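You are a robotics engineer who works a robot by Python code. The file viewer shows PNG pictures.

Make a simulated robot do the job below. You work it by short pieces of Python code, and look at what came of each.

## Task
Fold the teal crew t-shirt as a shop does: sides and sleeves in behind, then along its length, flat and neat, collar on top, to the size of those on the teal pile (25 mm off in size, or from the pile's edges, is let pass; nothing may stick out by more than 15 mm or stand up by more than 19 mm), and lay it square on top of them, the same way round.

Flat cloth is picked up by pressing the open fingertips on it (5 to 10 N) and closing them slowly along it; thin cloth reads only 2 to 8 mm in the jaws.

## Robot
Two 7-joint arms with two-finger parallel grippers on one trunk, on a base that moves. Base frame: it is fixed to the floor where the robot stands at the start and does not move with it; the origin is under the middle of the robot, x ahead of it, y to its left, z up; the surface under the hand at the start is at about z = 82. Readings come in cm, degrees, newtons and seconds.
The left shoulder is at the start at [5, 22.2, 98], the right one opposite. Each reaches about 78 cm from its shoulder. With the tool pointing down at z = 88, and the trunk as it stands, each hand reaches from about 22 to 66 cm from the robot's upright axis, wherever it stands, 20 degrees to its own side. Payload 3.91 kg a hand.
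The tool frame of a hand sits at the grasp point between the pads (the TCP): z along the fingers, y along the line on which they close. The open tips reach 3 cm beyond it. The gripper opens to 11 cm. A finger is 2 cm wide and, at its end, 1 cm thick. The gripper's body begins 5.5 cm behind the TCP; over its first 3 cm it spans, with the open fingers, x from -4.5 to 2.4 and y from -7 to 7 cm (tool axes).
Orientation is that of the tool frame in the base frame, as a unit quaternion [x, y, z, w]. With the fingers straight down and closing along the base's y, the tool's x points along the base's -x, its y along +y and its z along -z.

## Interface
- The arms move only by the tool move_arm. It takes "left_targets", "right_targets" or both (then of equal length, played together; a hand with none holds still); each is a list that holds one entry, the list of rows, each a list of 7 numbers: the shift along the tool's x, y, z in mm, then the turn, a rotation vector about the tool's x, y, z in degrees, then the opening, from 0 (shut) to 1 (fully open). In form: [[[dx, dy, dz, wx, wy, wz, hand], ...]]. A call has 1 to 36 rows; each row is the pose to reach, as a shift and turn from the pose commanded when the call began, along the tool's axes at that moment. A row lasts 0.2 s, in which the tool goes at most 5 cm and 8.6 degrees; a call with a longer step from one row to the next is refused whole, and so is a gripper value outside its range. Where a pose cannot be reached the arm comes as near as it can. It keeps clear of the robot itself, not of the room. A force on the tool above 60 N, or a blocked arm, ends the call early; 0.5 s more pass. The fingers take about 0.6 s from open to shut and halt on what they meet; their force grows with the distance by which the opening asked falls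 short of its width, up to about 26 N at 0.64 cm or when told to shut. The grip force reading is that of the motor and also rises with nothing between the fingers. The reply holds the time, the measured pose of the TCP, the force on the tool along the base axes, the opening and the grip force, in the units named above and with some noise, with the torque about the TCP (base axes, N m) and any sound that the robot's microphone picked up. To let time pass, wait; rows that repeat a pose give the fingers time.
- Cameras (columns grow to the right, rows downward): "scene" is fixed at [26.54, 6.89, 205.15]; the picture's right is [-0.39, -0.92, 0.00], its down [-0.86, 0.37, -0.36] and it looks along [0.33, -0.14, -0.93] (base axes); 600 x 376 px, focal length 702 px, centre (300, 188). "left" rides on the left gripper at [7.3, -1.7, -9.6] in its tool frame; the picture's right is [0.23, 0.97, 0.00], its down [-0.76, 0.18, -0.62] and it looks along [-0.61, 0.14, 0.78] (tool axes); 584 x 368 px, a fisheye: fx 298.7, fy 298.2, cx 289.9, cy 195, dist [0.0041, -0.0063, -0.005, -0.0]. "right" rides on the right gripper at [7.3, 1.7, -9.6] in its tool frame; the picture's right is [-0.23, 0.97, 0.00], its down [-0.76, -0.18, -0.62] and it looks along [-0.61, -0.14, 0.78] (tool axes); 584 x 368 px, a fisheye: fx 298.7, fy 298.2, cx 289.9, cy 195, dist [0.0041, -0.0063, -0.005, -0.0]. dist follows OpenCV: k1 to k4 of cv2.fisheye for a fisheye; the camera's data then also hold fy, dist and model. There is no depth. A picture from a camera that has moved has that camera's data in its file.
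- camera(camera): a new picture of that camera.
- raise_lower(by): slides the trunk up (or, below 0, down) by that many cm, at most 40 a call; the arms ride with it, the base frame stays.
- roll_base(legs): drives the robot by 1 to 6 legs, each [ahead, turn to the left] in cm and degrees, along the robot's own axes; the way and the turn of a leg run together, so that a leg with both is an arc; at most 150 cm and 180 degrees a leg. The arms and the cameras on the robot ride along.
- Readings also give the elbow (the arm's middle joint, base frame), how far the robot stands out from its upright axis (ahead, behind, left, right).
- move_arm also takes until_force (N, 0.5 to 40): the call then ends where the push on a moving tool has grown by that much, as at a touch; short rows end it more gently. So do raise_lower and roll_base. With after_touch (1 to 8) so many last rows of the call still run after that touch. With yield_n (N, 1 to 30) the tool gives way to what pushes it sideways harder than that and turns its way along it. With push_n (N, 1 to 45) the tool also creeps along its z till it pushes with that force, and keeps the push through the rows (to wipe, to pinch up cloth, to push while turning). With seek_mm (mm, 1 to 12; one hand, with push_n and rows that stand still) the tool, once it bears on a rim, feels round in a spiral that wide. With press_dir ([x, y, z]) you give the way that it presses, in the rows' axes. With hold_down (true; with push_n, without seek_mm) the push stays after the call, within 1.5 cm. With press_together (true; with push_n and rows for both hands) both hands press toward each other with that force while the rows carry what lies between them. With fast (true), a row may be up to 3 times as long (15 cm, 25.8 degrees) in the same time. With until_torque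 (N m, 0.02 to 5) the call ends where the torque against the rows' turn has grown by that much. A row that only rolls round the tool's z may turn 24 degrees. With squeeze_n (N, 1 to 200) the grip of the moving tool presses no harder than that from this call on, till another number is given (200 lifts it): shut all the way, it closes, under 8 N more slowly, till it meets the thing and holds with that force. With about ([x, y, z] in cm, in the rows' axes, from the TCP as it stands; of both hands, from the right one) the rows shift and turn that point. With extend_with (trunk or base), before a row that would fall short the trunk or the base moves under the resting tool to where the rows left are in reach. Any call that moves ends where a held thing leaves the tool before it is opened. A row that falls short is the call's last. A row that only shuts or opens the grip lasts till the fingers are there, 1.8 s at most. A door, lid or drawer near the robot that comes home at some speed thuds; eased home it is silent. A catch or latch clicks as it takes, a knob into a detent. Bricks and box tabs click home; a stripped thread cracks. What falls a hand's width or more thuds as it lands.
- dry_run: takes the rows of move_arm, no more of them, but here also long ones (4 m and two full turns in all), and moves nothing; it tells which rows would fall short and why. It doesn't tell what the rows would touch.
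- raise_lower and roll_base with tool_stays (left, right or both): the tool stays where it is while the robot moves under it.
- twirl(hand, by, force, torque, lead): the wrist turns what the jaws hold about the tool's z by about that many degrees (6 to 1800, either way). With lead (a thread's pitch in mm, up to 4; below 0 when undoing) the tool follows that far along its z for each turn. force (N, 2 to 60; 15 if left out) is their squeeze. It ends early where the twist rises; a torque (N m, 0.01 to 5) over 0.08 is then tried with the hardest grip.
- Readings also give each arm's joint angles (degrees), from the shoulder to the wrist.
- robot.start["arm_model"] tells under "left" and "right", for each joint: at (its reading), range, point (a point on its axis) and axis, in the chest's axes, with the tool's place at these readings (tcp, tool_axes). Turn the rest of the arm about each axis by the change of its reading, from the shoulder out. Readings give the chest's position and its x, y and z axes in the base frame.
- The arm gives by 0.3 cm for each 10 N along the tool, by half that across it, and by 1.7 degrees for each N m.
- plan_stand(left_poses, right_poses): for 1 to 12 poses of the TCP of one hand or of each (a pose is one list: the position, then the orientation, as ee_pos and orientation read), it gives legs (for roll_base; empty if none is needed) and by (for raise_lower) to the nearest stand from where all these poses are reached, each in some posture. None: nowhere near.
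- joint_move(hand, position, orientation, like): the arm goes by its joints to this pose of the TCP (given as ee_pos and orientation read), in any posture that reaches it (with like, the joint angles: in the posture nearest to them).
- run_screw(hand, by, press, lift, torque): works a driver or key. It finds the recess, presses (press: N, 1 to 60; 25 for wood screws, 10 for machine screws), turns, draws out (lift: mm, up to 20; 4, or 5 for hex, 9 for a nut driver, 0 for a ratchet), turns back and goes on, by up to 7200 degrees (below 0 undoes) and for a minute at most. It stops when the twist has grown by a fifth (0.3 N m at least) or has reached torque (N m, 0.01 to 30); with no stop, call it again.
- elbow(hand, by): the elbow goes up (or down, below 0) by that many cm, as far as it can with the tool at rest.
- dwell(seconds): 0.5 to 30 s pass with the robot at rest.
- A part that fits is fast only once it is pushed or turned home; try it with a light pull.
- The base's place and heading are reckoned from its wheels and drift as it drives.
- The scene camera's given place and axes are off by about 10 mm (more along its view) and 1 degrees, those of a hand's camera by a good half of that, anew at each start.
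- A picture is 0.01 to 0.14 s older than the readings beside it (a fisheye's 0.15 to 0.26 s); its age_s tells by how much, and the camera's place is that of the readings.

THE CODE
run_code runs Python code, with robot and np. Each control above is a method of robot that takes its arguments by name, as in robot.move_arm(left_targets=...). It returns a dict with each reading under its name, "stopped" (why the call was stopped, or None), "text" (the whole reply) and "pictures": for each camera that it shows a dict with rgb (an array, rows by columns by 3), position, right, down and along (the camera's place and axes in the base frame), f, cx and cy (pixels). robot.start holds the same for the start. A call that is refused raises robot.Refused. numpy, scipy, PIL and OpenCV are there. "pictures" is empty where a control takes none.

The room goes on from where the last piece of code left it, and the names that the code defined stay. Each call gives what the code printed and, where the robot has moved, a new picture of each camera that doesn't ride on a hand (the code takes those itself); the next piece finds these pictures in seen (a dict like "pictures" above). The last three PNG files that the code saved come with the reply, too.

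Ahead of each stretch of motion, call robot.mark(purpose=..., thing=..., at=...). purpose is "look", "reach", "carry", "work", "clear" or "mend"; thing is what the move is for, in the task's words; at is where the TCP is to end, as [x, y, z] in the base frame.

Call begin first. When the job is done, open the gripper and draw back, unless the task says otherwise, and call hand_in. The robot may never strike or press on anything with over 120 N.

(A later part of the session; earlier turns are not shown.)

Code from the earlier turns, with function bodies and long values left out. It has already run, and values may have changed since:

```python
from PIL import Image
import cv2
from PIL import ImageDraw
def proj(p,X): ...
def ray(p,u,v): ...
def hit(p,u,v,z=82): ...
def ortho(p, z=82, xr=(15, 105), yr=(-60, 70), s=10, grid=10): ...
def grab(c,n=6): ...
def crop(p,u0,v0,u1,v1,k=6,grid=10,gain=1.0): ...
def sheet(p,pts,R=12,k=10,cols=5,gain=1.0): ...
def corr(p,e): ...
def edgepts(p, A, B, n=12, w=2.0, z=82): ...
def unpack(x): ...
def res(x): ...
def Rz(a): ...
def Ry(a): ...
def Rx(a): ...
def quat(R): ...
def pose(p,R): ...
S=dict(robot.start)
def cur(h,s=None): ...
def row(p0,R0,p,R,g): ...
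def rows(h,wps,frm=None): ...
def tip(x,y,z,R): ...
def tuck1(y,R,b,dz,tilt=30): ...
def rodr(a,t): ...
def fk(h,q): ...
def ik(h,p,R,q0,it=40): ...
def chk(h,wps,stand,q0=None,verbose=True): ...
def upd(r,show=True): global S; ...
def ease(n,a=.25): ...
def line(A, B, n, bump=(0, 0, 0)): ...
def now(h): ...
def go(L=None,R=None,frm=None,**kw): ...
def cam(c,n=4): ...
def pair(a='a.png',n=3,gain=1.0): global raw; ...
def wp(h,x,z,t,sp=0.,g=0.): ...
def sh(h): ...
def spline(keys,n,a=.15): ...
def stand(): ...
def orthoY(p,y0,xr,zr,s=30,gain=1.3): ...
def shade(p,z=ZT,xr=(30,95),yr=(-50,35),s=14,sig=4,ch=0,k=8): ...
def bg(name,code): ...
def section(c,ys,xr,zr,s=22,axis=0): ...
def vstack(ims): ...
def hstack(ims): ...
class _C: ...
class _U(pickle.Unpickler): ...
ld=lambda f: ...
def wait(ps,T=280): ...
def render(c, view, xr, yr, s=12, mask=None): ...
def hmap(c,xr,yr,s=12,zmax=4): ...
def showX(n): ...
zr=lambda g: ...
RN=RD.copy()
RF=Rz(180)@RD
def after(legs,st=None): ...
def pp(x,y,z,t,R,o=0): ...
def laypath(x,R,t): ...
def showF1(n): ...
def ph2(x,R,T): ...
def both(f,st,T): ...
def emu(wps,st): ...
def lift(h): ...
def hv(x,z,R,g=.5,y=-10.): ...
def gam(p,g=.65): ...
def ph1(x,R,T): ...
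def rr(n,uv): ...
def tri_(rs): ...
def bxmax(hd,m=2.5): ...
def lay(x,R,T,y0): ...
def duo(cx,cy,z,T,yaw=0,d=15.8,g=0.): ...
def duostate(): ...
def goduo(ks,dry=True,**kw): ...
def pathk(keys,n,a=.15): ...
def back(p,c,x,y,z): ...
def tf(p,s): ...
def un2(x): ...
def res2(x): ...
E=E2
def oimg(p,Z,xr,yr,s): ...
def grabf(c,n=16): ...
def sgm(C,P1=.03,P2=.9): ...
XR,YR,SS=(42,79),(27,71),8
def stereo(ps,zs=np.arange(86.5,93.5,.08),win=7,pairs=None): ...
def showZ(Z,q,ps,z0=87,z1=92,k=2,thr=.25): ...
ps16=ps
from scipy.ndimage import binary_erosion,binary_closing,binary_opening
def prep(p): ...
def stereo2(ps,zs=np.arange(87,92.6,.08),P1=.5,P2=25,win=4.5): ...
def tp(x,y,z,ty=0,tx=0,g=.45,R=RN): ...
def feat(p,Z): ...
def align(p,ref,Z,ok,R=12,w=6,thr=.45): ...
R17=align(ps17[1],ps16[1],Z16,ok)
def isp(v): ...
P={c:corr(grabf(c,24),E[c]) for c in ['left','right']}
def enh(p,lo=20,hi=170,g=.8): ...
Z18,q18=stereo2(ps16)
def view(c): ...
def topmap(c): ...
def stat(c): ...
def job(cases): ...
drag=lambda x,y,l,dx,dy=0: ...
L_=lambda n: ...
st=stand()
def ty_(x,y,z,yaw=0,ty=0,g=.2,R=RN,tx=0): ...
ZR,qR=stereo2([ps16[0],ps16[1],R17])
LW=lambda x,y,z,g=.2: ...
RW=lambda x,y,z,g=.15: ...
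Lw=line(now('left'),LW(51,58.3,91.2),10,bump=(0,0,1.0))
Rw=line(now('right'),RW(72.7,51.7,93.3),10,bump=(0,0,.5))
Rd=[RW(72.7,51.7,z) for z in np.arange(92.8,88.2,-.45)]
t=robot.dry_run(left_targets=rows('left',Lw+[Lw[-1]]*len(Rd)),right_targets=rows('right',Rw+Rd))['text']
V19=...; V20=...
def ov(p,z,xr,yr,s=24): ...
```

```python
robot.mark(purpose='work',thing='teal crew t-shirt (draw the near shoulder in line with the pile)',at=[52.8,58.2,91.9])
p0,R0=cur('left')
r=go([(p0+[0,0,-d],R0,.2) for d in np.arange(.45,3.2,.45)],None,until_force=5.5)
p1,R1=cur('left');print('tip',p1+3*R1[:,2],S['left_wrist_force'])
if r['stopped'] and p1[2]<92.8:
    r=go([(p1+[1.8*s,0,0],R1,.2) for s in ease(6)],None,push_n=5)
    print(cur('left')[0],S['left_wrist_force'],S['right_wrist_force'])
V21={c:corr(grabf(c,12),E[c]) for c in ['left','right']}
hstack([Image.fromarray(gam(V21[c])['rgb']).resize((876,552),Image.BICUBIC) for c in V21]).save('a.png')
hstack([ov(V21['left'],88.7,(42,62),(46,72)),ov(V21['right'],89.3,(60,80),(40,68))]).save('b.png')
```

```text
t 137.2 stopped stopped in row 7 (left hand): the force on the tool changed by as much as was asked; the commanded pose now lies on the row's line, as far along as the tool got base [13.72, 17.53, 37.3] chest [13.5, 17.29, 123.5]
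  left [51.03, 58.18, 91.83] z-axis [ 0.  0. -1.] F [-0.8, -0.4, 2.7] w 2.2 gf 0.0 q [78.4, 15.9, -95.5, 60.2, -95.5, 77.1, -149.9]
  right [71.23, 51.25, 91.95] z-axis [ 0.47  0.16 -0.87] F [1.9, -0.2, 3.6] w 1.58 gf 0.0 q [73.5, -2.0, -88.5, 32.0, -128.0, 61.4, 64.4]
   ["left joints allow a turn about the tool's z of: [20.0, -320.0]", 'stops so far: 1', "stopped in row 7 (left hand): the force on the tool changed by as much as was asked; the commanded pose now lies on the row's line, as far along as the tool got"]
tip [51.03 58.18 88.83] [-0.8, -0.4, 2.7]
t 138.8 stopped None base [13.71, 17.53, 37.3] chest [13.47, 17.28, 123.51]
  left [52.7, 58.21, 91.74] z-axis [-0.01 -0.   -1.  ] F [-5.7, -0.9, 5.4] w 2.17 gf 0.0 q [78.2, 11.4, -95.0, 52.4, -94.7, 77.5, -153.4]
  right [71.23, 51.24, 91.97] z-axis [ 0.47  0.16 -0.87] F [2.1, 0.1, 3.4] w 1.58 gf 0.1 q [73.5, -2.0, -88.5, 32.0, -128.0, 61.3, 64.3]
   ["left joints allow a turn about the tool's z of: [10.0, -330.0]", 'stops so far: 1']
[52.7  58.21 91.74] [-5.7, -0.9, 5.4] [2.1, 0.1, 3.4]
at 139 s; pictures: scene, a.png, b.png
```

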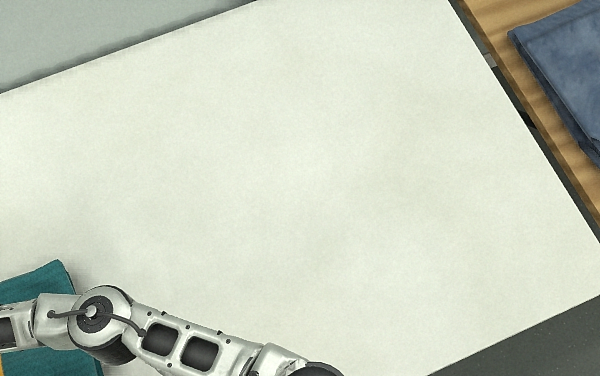

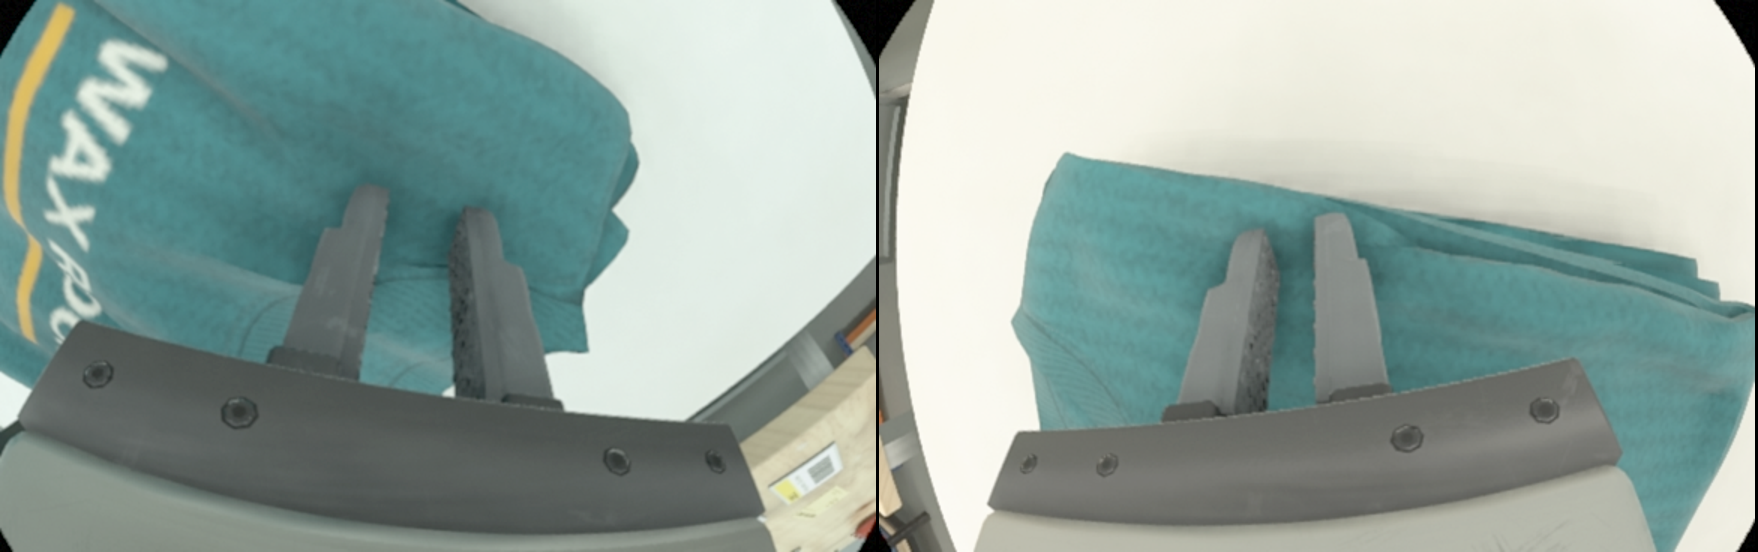

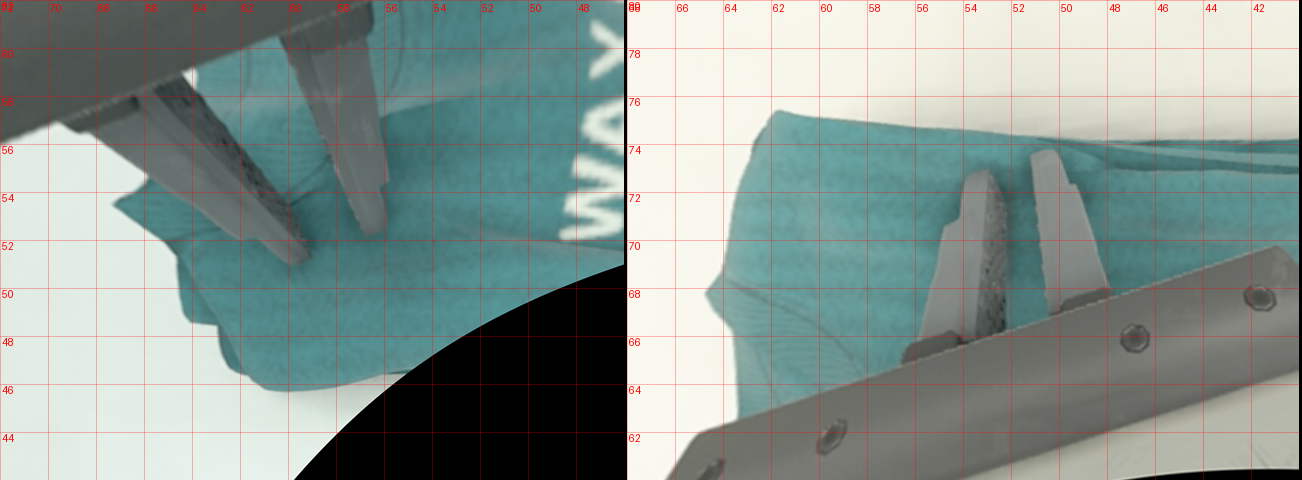

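```python
def bar(p):
    a=p['rgb'].astype(float);m=(a[...,0]>150)&(a[...,0]-a[...,2]>55)&(a[...,1]>130)
    n,lab,stt,cen=cv2.connectedComponentsWithStats(m.astype(np.uint8))
    keep=np.zeros_like(m)
    for i in range(1,n):
        if stt[i,4]>25:
            X=hit(p,*cen[i],90.5)
            if 48<X[0]<72 and 41<X[1]<49: keep|=lab==i
    v,u=np.nonzero(keep);return np.array([ray(p,a_,b_) for a_,b_ in zip(u,v)])
def prof(p,y0):
    D=bar(p);t=(y0-p['position'][1])/D[:,1];X=p['position']+t[:,None]*D
    return {x:round(float(np.mean(X[np.abs(X[:,0]-x)<.5,2])),2) for x in range(52,70) if (np.abs(X[:,0]-x)<.5).sum()>3}
for nm,p_ in [('16L',ps16[0]),('16R',ps16[1]),('V20',V20['left']),('V21',V21['left'])]:
    print(nm,prof(p_,44.7))
hstack([crop(enh(V20['left']),0,0,300,300,3,20),crop(enh(V21['left']),0,0,300,300,3,20)]).save('a.png')
```

```text
16L {52: 90.4, 53: 90.46, 54: 90.7, 55: 90.92, 56: 91.17, 57: 91.24, 58: 91.17, 59: 90.89, 60: 90.56, 61: 90.37, 62: 90.49, 63: 90.77, 64: 91.01, 65: 91.1, 66: 91.04, 67: 90.61}
16R {52: 90.35, 53: 90.47, 54: 90.63, 55: 90.85, 56: 91.08, 57: 91.21, 58: 91.24, 59: 91.03, 60: 90.75, 61: 90.44, 62: 90.35, 63: 90.52, 64: 90.95, 65: 91.21, 66: 91.29, 67: 91.22, 68: 91.17}
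V20 {52: 90.38, 53: 90.46, 54: 90.67, 55: 90.87, 56: 91.05, 57: 91.15, 58: 91.02, 59: 90.65, 60: 90.2, 61: 89.72, 62: 89.52, 63: 89.62, 64: 89.97, 65: 90.26, 66: 90.3, 67: 90.17, 68: 89.94}
V21 {52: 89.94, 53: 90.31, 54: 90.74, 55: 91.0, 56: 91.06, 57: 91.08, 58: 91.0, 59: 90.76, 60: 90.47, 61: 89.59, 62: 89.43, 63: 89.66, 64: 90.05, 65: 90.33, 66: 90.3, 67: 90.19, 68: 90.01}
at 139 s; pictures: a.png
```

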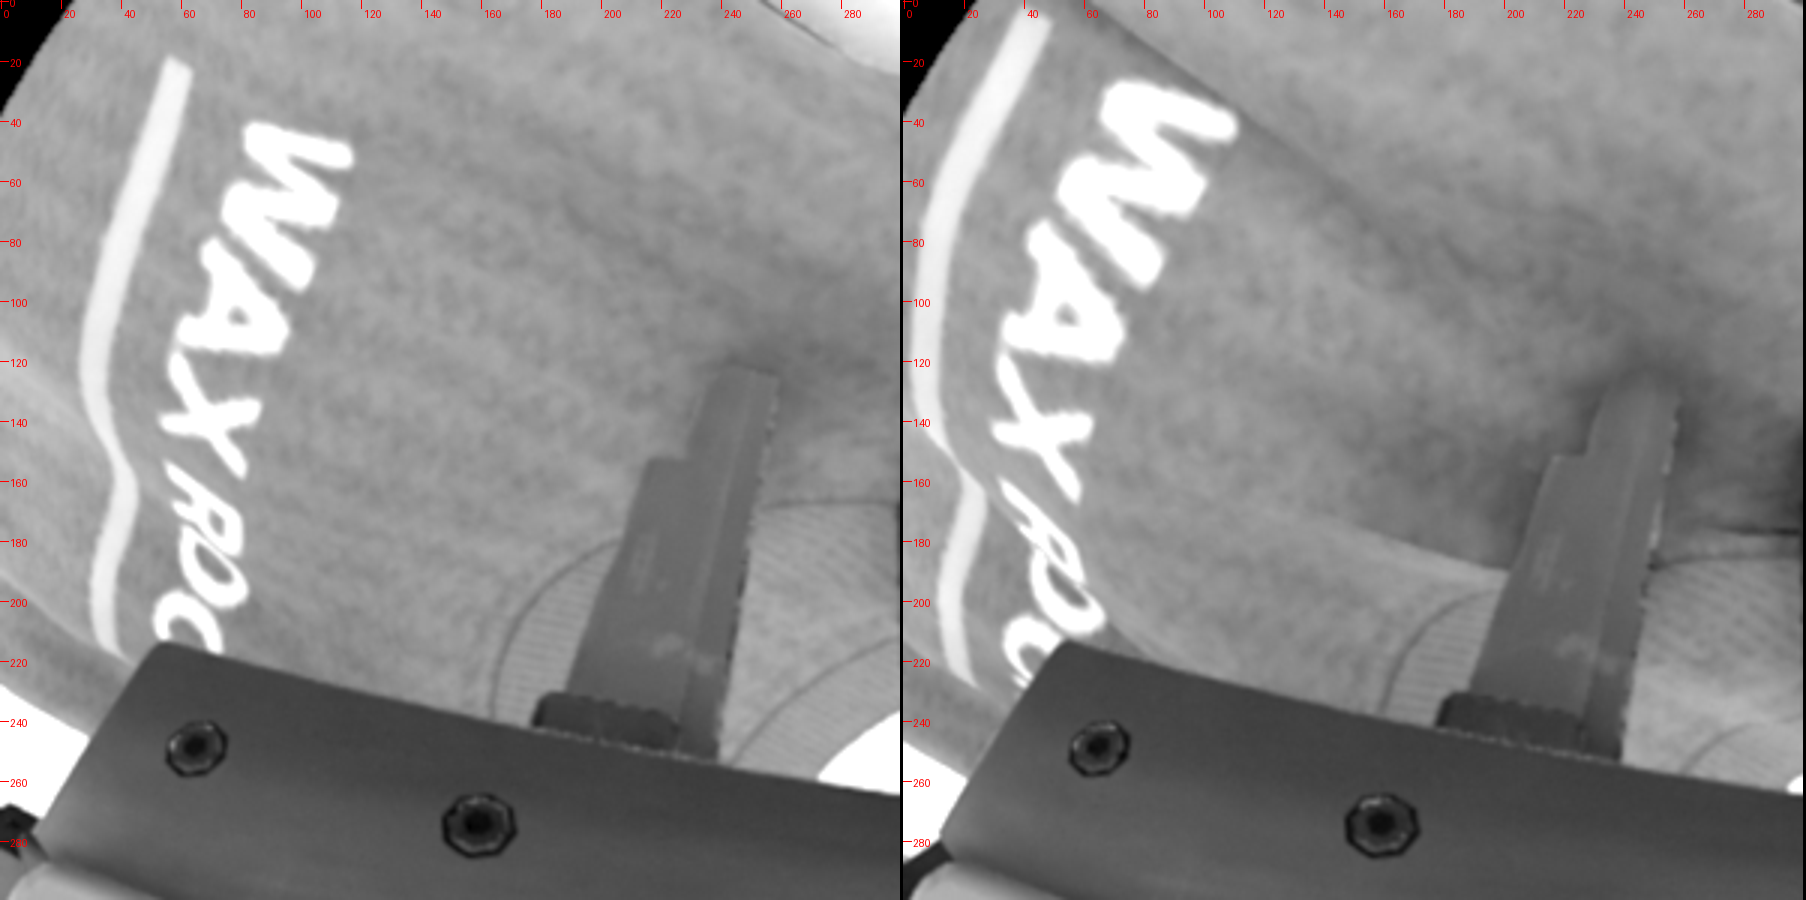

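```python
robot.mark(purpose='work',thing='teal crew t-shirt (draw the near shoulder in line with the pile)',at=[53.9,58.2,91.8])
p1,R1=cur('left')
r=go([(p1+[1.2*s,0,0],R1,.2) for s in ease(4)],None,push_n=5)
V22={c:corr(grabf(c,12),E[c]) for c in ['left','right']}
hstack([Image.fromarray(gam(V22[c])['rgb']).resize((876,552),Image.BICUBIC) for c in V22]).save('a.png')
hstack([ov(V22['left'],88.7,(42,62),(46,72)),ov(V22['right'],89.3,(60,80),(40,68))]).save('b.png')
print(prof(V22['left'],44.7))
```

```text
t 139.9 stopped None base [13.72, 17.53, 37.3] chest [13.49, 17.28, 123.51]
  left [53.89, 58.2, 91.78] z-axis [-0.01 -0.   -1.  ] F [-4.9, 1.2, 4.3] w 2.17 gf 0.0 q [78.1, 8.1, -94.7, 46.6, -94.3, 77.7, -155.9]
  right [71.23, 51.24, 91.96] z-axis [ 0.47  0.16 -0.87] F [2.0, -0.2, 3.4] w 1.58 gf 0.0 q [73.5, -2.0, -88.5, 32.0, -128.0, 61.4, 64.3]
   ["left joints allow a turn about the tool's z of: [10.0, -330.0]", 'stops so far: 1']
{52: 89.99, 53: 90.1, 54: 90.71, 55: 91.07, 56: 91.07, 57: 91.0, 58: 90.96, 59: 90.81, 60: 90.58, 62: 89.48, 63: 89.71, 64: 90.17, 65: 90.36, 66: 90.29, 67: 90.22, 68: 90.02}
at 140 s; pictures: scene, a.png, b.png
```

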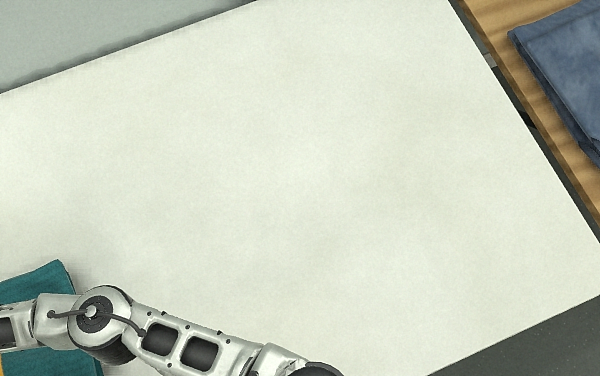

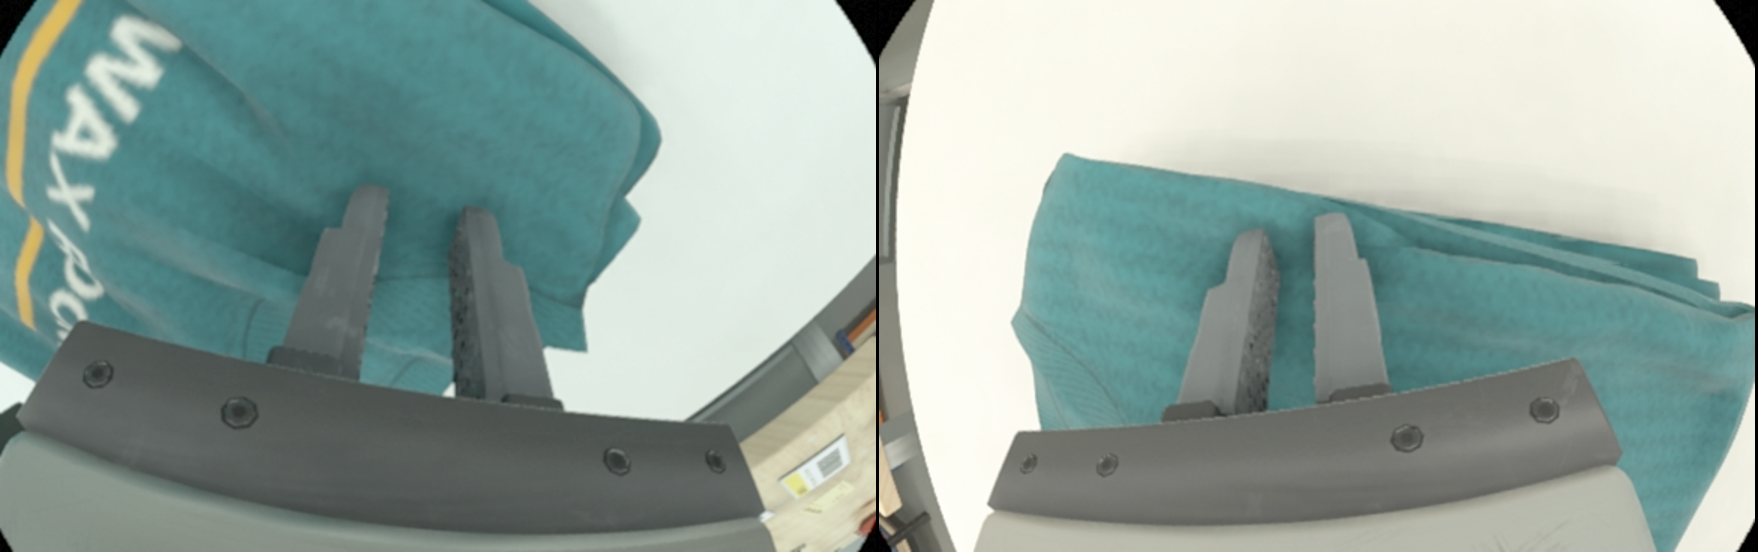

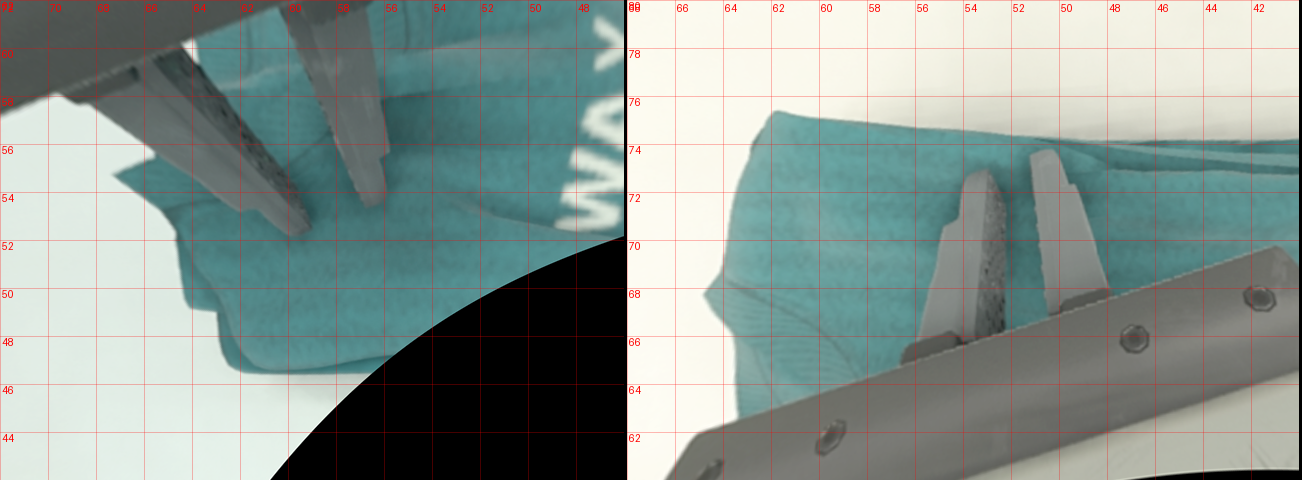

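```python
def gmask(p):
    a=p['rgb'].astype(float);g=a.mean(2);sat=a.max(2)-a.min(2)
    m=(sat<22)&(g<150)
    m=binary_closing(m,iterations=3);n,lab=cv2.connectedComponents(m.astype(np.uint8));m=lab==lab[270,300];m[300:]=True;m[a.sum(2)<30]=True
    return cv2.dilate(m.astype(np.uint8),np.ones((7,7)))>0
GM={'left':gmask(ps16[0]),'right':gmask(ps16[1])}
hstack([Image.fromarray((GM[c]*255).astype(np.uint8)).convert('RGB') for c in GM]).save('a.png')
```

```text
at 140 s; pictures: a.png
```

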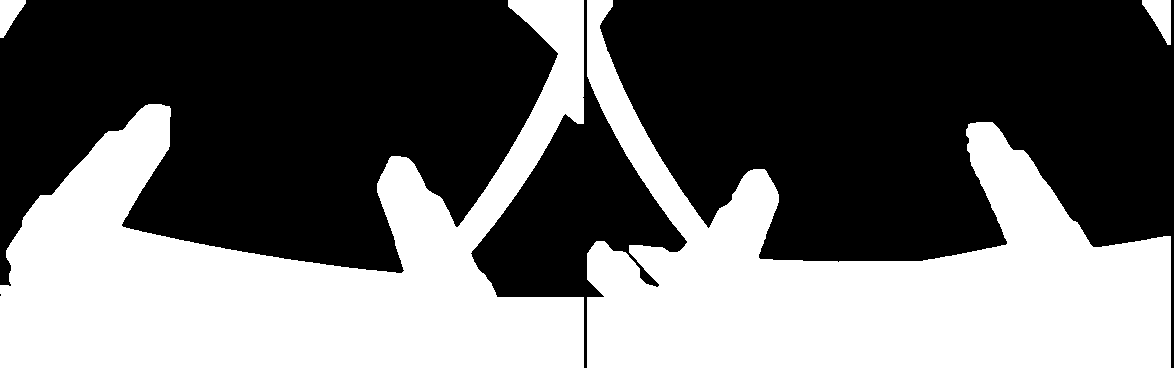

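```python
GM['left'][:225,455:]=False;GM['right'][:230,:120]=False
gx,gy=np.meshgrid(np.arange(46,75.6,1.),np.arange(31,65,1.));GX=np.c_[gx.ravel(),gy.ravel(),np.full(gx.size,90.3)]
def vcam(h,w):
    p=V22[h];p0,R0=cur(h);T=w[1]@R0.T;q=dict(p);q['position']=w[0]+T@(p['position']-p0)
    for k in ['right','down','along']: q[k]=T@p[k]
    return q
def cover(h,w):
    uv=proj(vcam(h,w),GX);u,v=uv.round().astype(int).T;ok=(u>3)&(u<580)&(v>3)&(v<364);ok[ok]=~GM[h][v[ok],u[ok]];return ok
rng=np.random.default_rng(0);best={}
for h,R_,xr in [('left',RN,(44,53)),('right',RF,(68,76))]:
    C=[]
    for i in range(2500):
        k=[rng.uniform(*xr),rng.uniform(36,56),rng.uniform(99,105),rng.uniform(-10,35),rng.uniform(-25,15),rng.uniform(-10,25)]
        w=ty_(k[0],k[1],k[2],k[3],k[4],1,R_,k[5]);C.append((cover(h,w).mean()-.008*k[2],k))
    C.sort(key=lambda c:-c[0]);n=0
    for s_,k in C[:80]:
        w=ty_(k[0],k[1],k[2],k[3],k[4],1,R_,k[5]);m,q=chk(h,line(now(h),w,4),stand(),verbose=False)
        if m>8:
            print(h,np.round(k,0),'cov %.2f mg %.0f'%(cover(h,w).mean(),m),vcam(h,w)['position'].round(0));n+=1
            if n>5: break
```

```text
left [ 46.  38. 104.  -8. -24.  18.] cov 1.00 mg 24 [ 34.  36. 112.]
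left [ 44.  37. 105.  -4. -23.  24.] cov 1.00 mg 23 [ 33.  33. 112.]
left [ 47.  36. 102.  13. -23.  16.] cov 0.97 mg 24 [ 37.  30. 110.]
left [ 44.  40. 105.   0. -24.  13.] cov 0.99 mg 21 [ 33.  37. 113.]
left [ 46.  41. 103.  -5. -16.  22.] cov 0.97 mg 25 [ 36.  37. 111.]
left [ 46.  38. 104.   3. -14.  19.] cov 0.97 mg 24 [ 36.  33. 113.]
right [ 73.  38. 100.   8.  15.  24.] cov 0.96 mg 25 [ 84.  33. 109.]
right [ 74.  36. 104.  17.  14.  18.] cov 0.99 mg 17 [ 85.  34. 114.]
right [ 74.  38. 103.  10.  14.  23.] cov 0.98 mg 22 [ 85.  34. 112.]
right [ 73.  37. 101.  13.  15.  20.] cov 0.96 mg 21 [ 85.  33. 110.]
right [ 73.  36. 101.   7.  12.  24.] cov 0.95 mg 28 [ 84.  31. 110.]
right [70. 37. 99.  1. 11. 23.] cov 0.94 mg 31 [ 80.  30. 109.]
at 140 s; pictures: none, as the robot has not moved
```

```python
WL=ty_(49,41,102.5,3,-9,1,RN,19);WR=ty_(70,39,101,3,6,1,RF,22)
for h,w in [('left',WL),('right',WR)]: print(h,cover(h,w).mean(),vcam(h,w)['position'].round(0))
def liftto(h,W,n=11,up=(.5,1.6,3.2)):
    A=now(h);U=[(A[0]+[0,0,d],A[1],A[2]) for d in up]
    return U+line(U[-1],W,n,bump=(0,0,1.5))
Lw,Rw=liftto('left',WL),liftto('right',WR)
t=robot.dry_run(left_targets=rows('left',Lw),right_targets=rows('right',Rw))['text'];print(t)
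if 'every row' in t:
    robot.mark(purpose='clear',thing='teal crew t-shirt',at=list(WL[0].round(1)))
    go(Lw,Rw)
    ps23=[corr(grabf(c,24),E[c]) for c in ['left','right']]
    hstack([Image.fromarray(gam(p_)['rgb']).resize((876,552),Image.BICUBIC) for p_ in ps23]).save('a.png')
    Z23,q23=stereo2(ps23,zs=np.arange(87,93.2,.08));showZ(Z23,q23,None,88,92,k=3,thr=.2).save('b.png')
    hstack([ortho(gam(p_),89.5,(40,80),(26,72),18,5) for p_ in ps23]).save('c.png')
```

```text
left 0.9294117647058824 [ 40.  36. 113.]
right 0.9323529411764706 [ 79.  33. 111.]
every row is in reach
t 143.3 stopped None base [13.72, 17.53, 37.3] chest [13.55, 17.33, 123.51]
  left [48.64, 39.99, 104.99] z-axis [ 0.14  0.33 -0.93] F [0.7, 1.5, -0.3] w 10.76 gf 0.0 q [96.0, 3.5, -97.4, 96.2, -102.6, 93.6, -123.3]
  right [70.48, 37.99, 103.72] z-axis [-0.12  0.36 -0.92] F [-1.5, -0.1, 2.4] w 10.79 gf 0.3 q [74.4, 34.4, -66.0, 68.7, -92.8, 81.7, 63.4]
   ["left joints allow a turn about the tool's z of: [50.0, -300.0]", "right joints allow a turn about the tool's z of: [110.0, -230.0]", 'stops so far: 1']
at 143 s; pictures: scene, a.png, b.png, c.png
```

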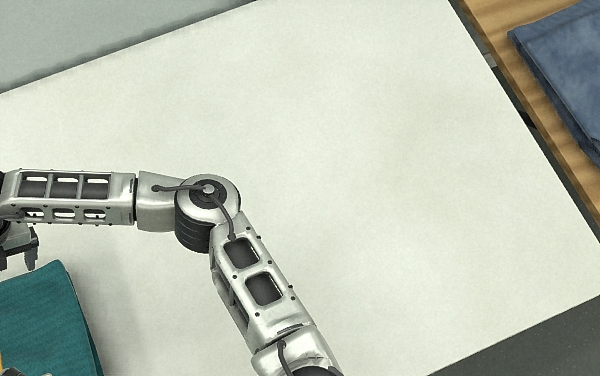

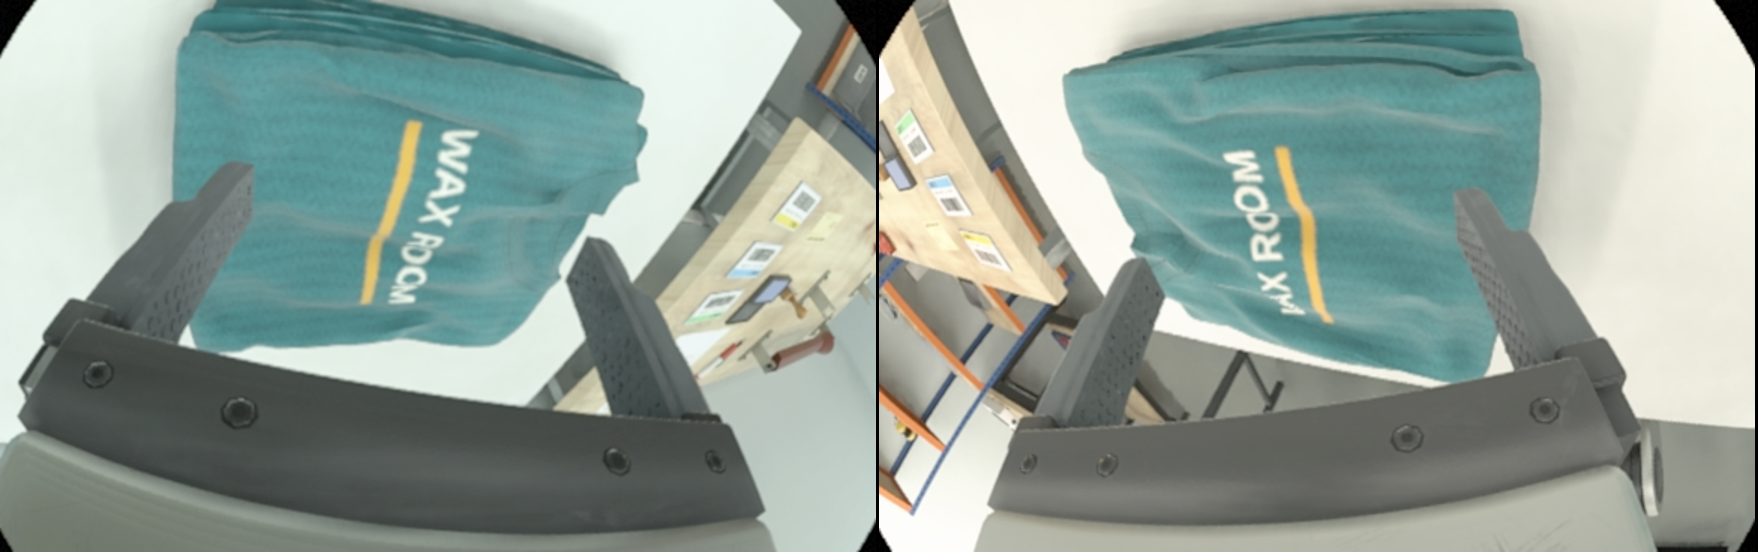

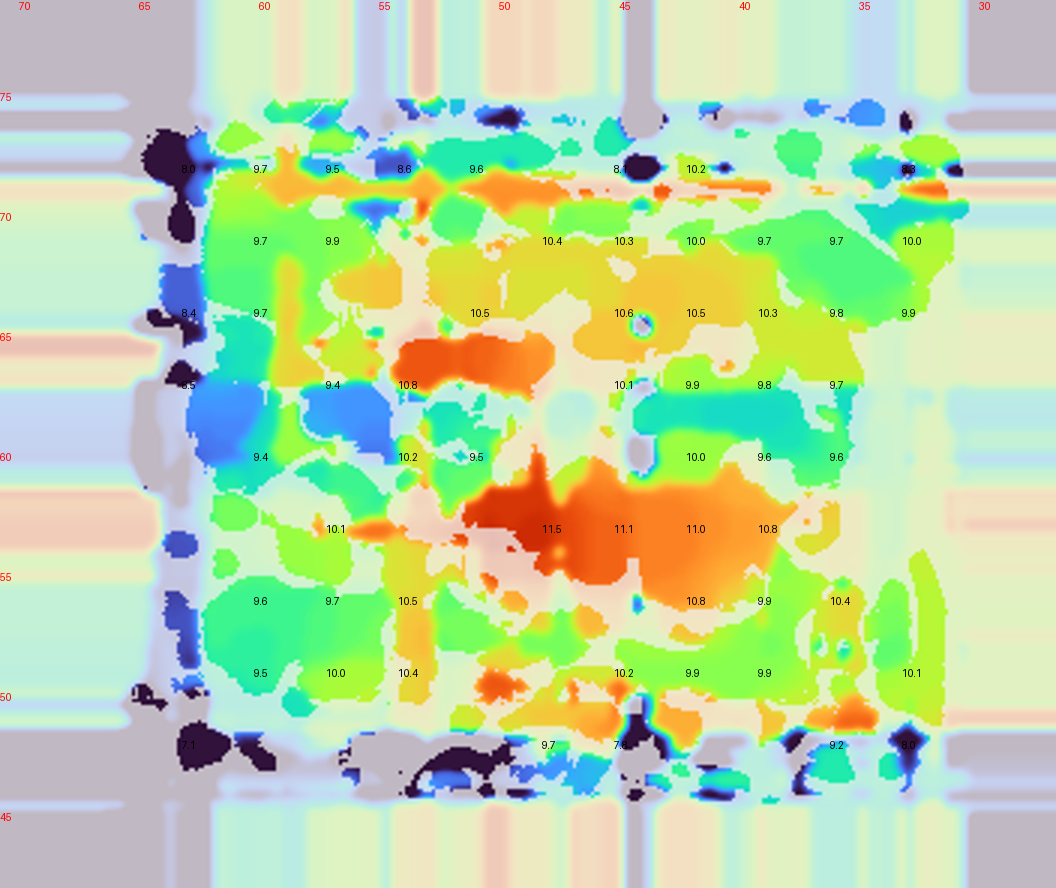

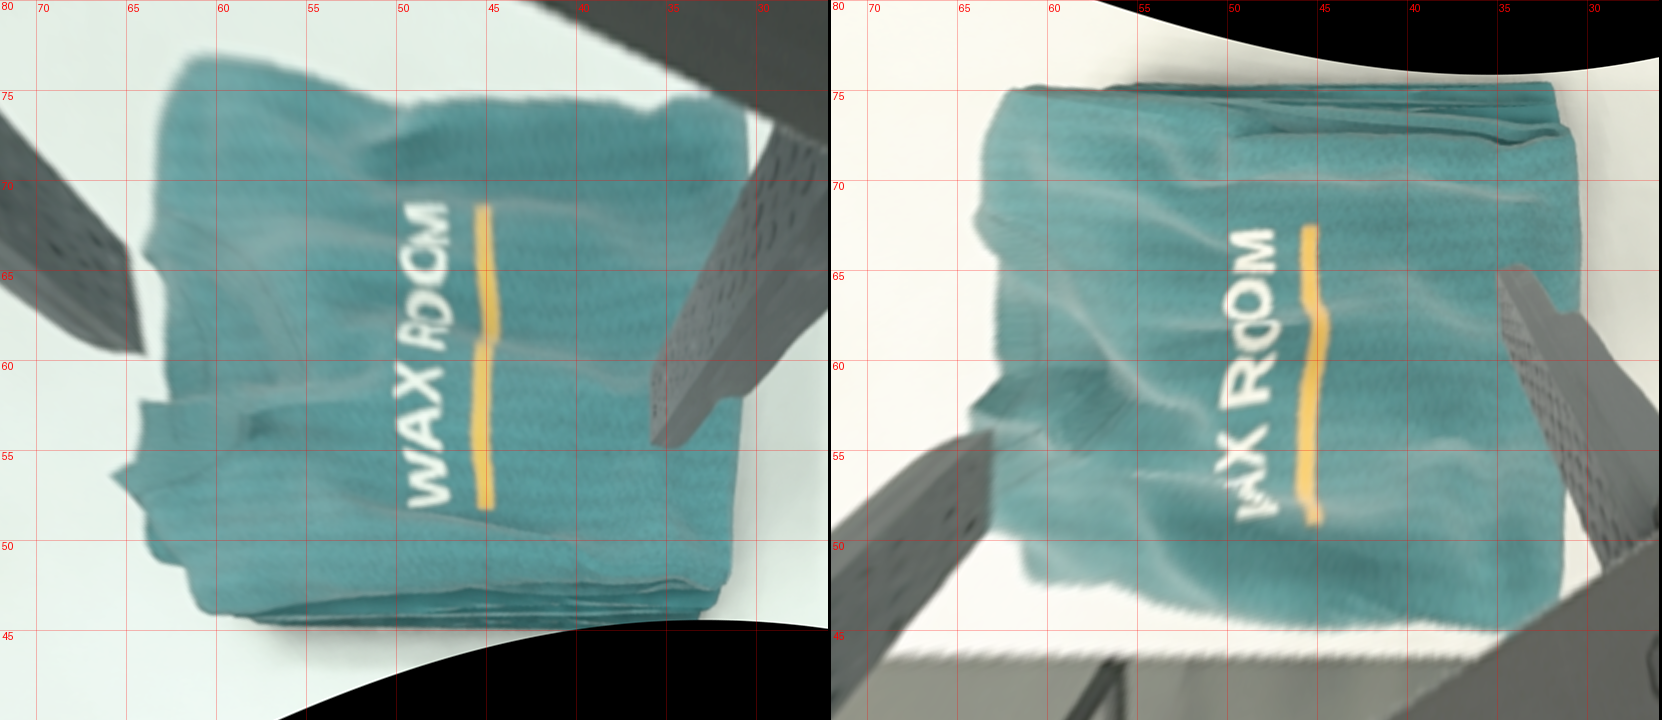

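```python
ok=np.zeros_like(Z23,bool);xs_=XR[1]-(np.arange(Z23.shape[0])+.5)/SS;ys_=YR[1]-(np.arange(Z23.shape[1])+.5)/SS
XX,YY=np.meshgrid(xs_,ys_,indexing='ij')
# epipolar offset between the two views: try small shifts of the right view along y
def shifted(p,dy,rz=0):
    q=dict(p);T=Rz(rz);c0=np.array([60,47,90.]);q['position']=c0+T@(p['position']-c0)+[0,dy,0]
    for k in ['right','down','along']: q[k]=T@p[k]
    return q
inn=(XX>50)&(XX<70)&(YY>34)&(YY<61);res_={}
for dy in [-.3,-.15,0,.15,.3]:
    Z_,q_=stereo2([ps23[0],shifted(ps23[1],dy)],zs=np.arange(88,92.5,.1));res_[dy]=(Z_,q_)
    print(dy,[round(float(q_[inn&m].mean()),3) for m in [XX>0,XX<60,XX>60,YY<42,(YY>42)&(YY<52),YY>52]])
```

```text
-0.3 [0.254, 0.237, 0.27, 0.223, 0.25, 0.285]
-0.15 [0.314, 0.289, 0.339, 0.3, 0.318, 0.323]
0 [0.306, 0.306, 0.306, 0.316, 0.297, 0.308]
0.15 [0.246, 0.245, 0.248, 0.244, 0.226, 0.271]
0.3 [0.22, 0.209, 0.231, 0.219, 0.196, 0.247]
at 143 s; pictures: none, as the robot has not moved
```

```python
ps23s=[ps23[0],shifted(ps23[1],-.08)]
Z23,q23=stereo2(ps23s,zs=np.arange(87.5,92.8,.06),P2=12,win=4);showZ(Z23,q23,None,88,92,k=3,thr=.22).save('b.png')
def ana(ps,z,xr,yr,s=26):
    A=[np.array(ortho(enh(p,40,200),z,xr,yr,s,0))[...,1].astype(float) for p in ps]
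    im=Image.fromarray(np.dstack([A[0],A[1],A[1]]).astype(np.uint8));d=ImageDraw.Draw(im);d.text((3,3),'z %.1f'%z,fill='yellow')
    for x in range(int(xr[0]),int(xr[1]),2): d.text((0,(xr[1]-x)*s-5),str(x),fill='yellow')
    for y in range(int(yr[0]),int(yr[1]),2): d.text(((yr[1]-y)*s-5,im.size[1]-12),str(y),fill='yellow')
    return im
hstack([ana(ps23s,z,(50,69),(42,54)) for z in [90.6,91.0,91.3,91.6,91.9]]).save('a.png')
vstack([crop(enh(ps23[0]),270,30,450,240,5,20)]).save('c.png')
hstack([crop(enh(ps23[0]),270,30,450,240,5,20),crop(enh(ps23[1]),110,30,290,240,5,20)]).save('c.png')
```

```text
at 143 s; pictures: b.png, a.png, c.png
```

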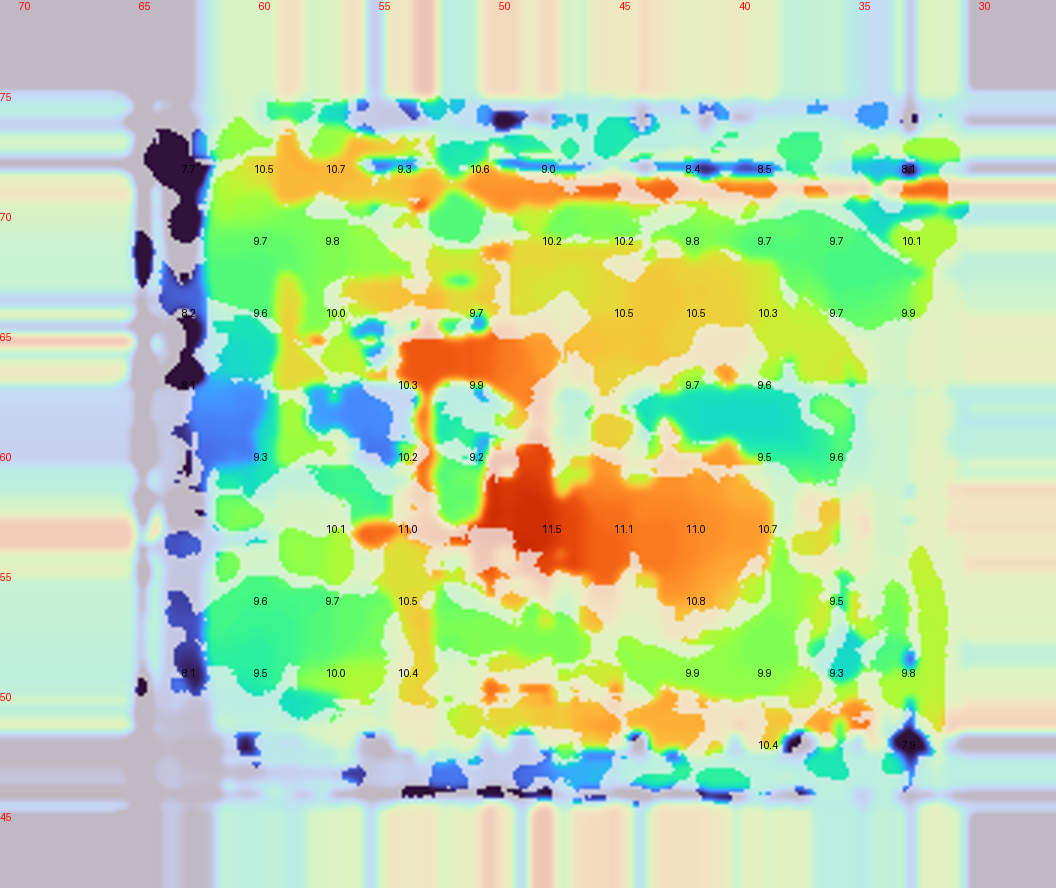

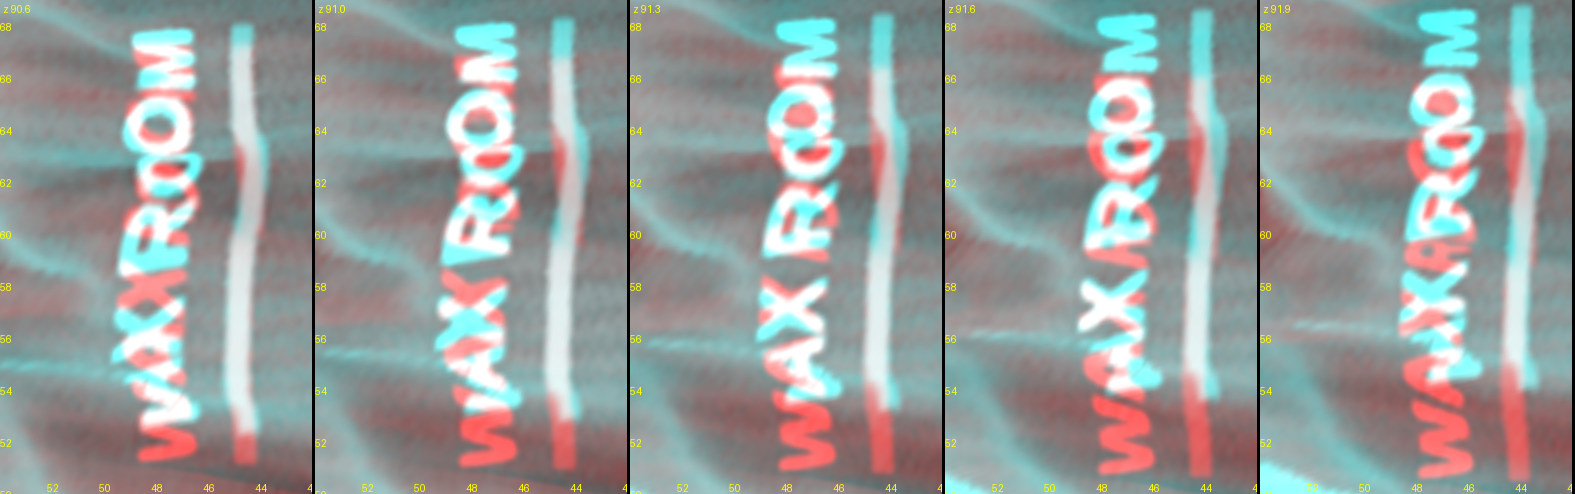

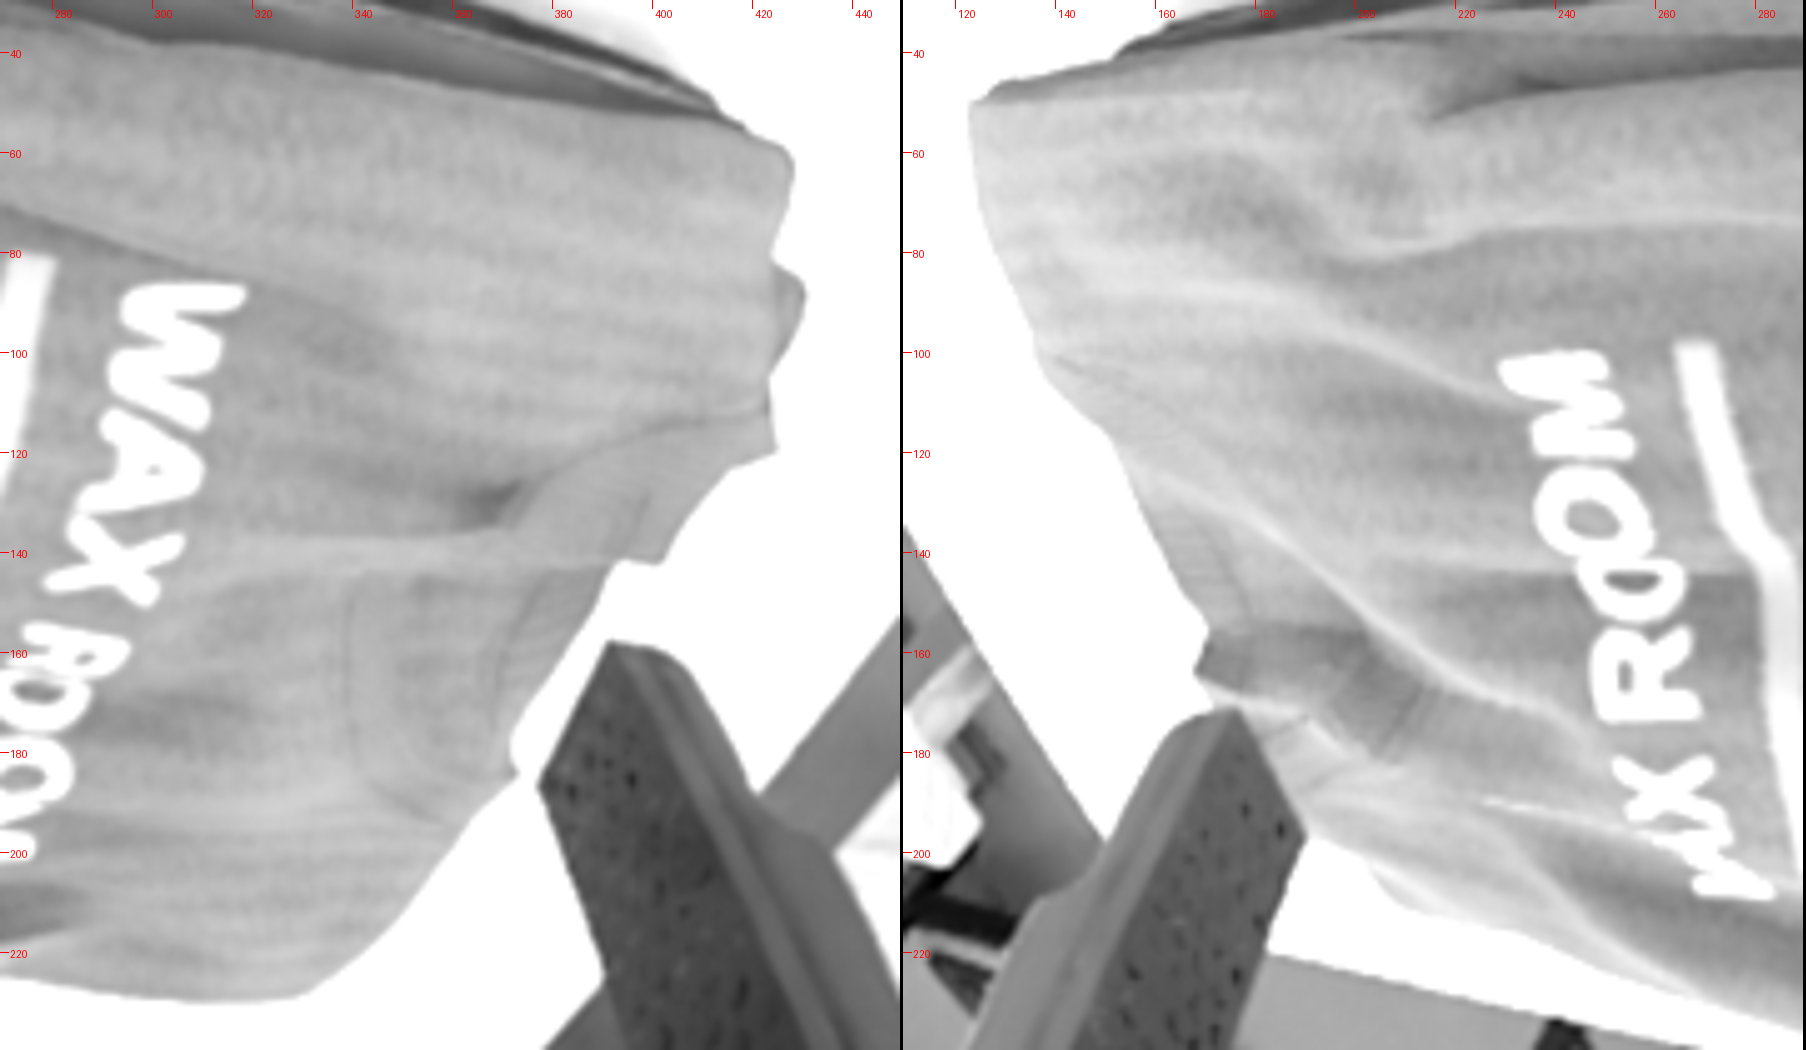

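```python
def tri2(a,b,ps=ps23s):
    P0_,P1_=ps[0]['position'],ps[1]['position'];d0,d1=ray(ps[0],*a),ray(ps[1],*b)
    t=np.linalg.lstsq(np.c_[d0,-d1],P1_-P0_,rcond=None)[0];A,B=P0_+t[0]*d0,P1_+t[1]*d1
    return (A+B)/2,np.linalg.norm(A-B)
def tric(La,Lb,ps=ps23s):
    Lb=np.array(Lb,float);s=np.linspace(0,len(Lb)-1,200);B=np.c_[np.interp(s,range(len(Lb)),Lb[:,0]),np.interp(s,range(len(Lb)),Lb[:,1])]
    for a in La:
        X,e=min((tri2(a,b,ps) for b in B),key=lambda r:r[1]);print(a,X.round(2),round(e,2))
tric([(305,146),(312,144.5),(320,143.5),(330,142.5),(340,142),(350,142),(360,142.5),(380,143),(400,143)],[(167,165),(180,171),(192,176),(205,184),(226,190),(240,193),(255,197)])
print('hem corner',hit(ps23[0],430,88,88.3).round(1),'shoulder corner',hit(ps23[0],425,59,88.7).round(1),hit(ps23[0],415,54,88.7).round(1),'collar pt',hit(ps23[0],424,120,88.8).round(1))
print('far corner',[hit(ps23[1],123,50,z).round(1) for z in (89.5,90,90.5)],hit(ps23[1],128,46,88.3).round(1))
hstack([crop(enh(ps23[0]),100,0,450,130,5,20)]).save('a.png');crop(enh(ps23[1]),110,0,460,130,5,20).save('b.png')
vstack([crop(enh(ps23[0]),100,170,450,250,5,20),crop(enh(ps23[1]),110,170,460,270,5,20)]).save('c.png')
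```

```text
(305, 146) [56.74 48.52 92.5 ] 0.01
(312, 144.5) [56.64 49.29 92.34] 0.01
(320, 143.5) [56.59 50.23 92.19] 0.0
(330, 142.5) [56.5  51.41 92.03] 0.01
(340, 142) [56.45 52.65 91.91] 0.01
(350, 142) [56.5  54.03 91.75] 0.01
(360, 142.5) [56.57 55.47 91.61] 0.01
(380, 143) [57.07 59.19 90.74] 0.01
(400, 143) [57.43 63.42 89.88] 0.0
hem corner [49.5 64.7 88.3] shoulder corner [46.1 61.  88.7] [46.  59.2 88.7] collar pt [54.  66.5 88.8]
far corner [array([75. , 61.9, 89.5]), array([75.1, 61.3, 90. ]), array([75.2, 60.6, 90.5])] [75.  62.3 88.3]
at 143 s; pictures: a.png, b.png, c.png
```

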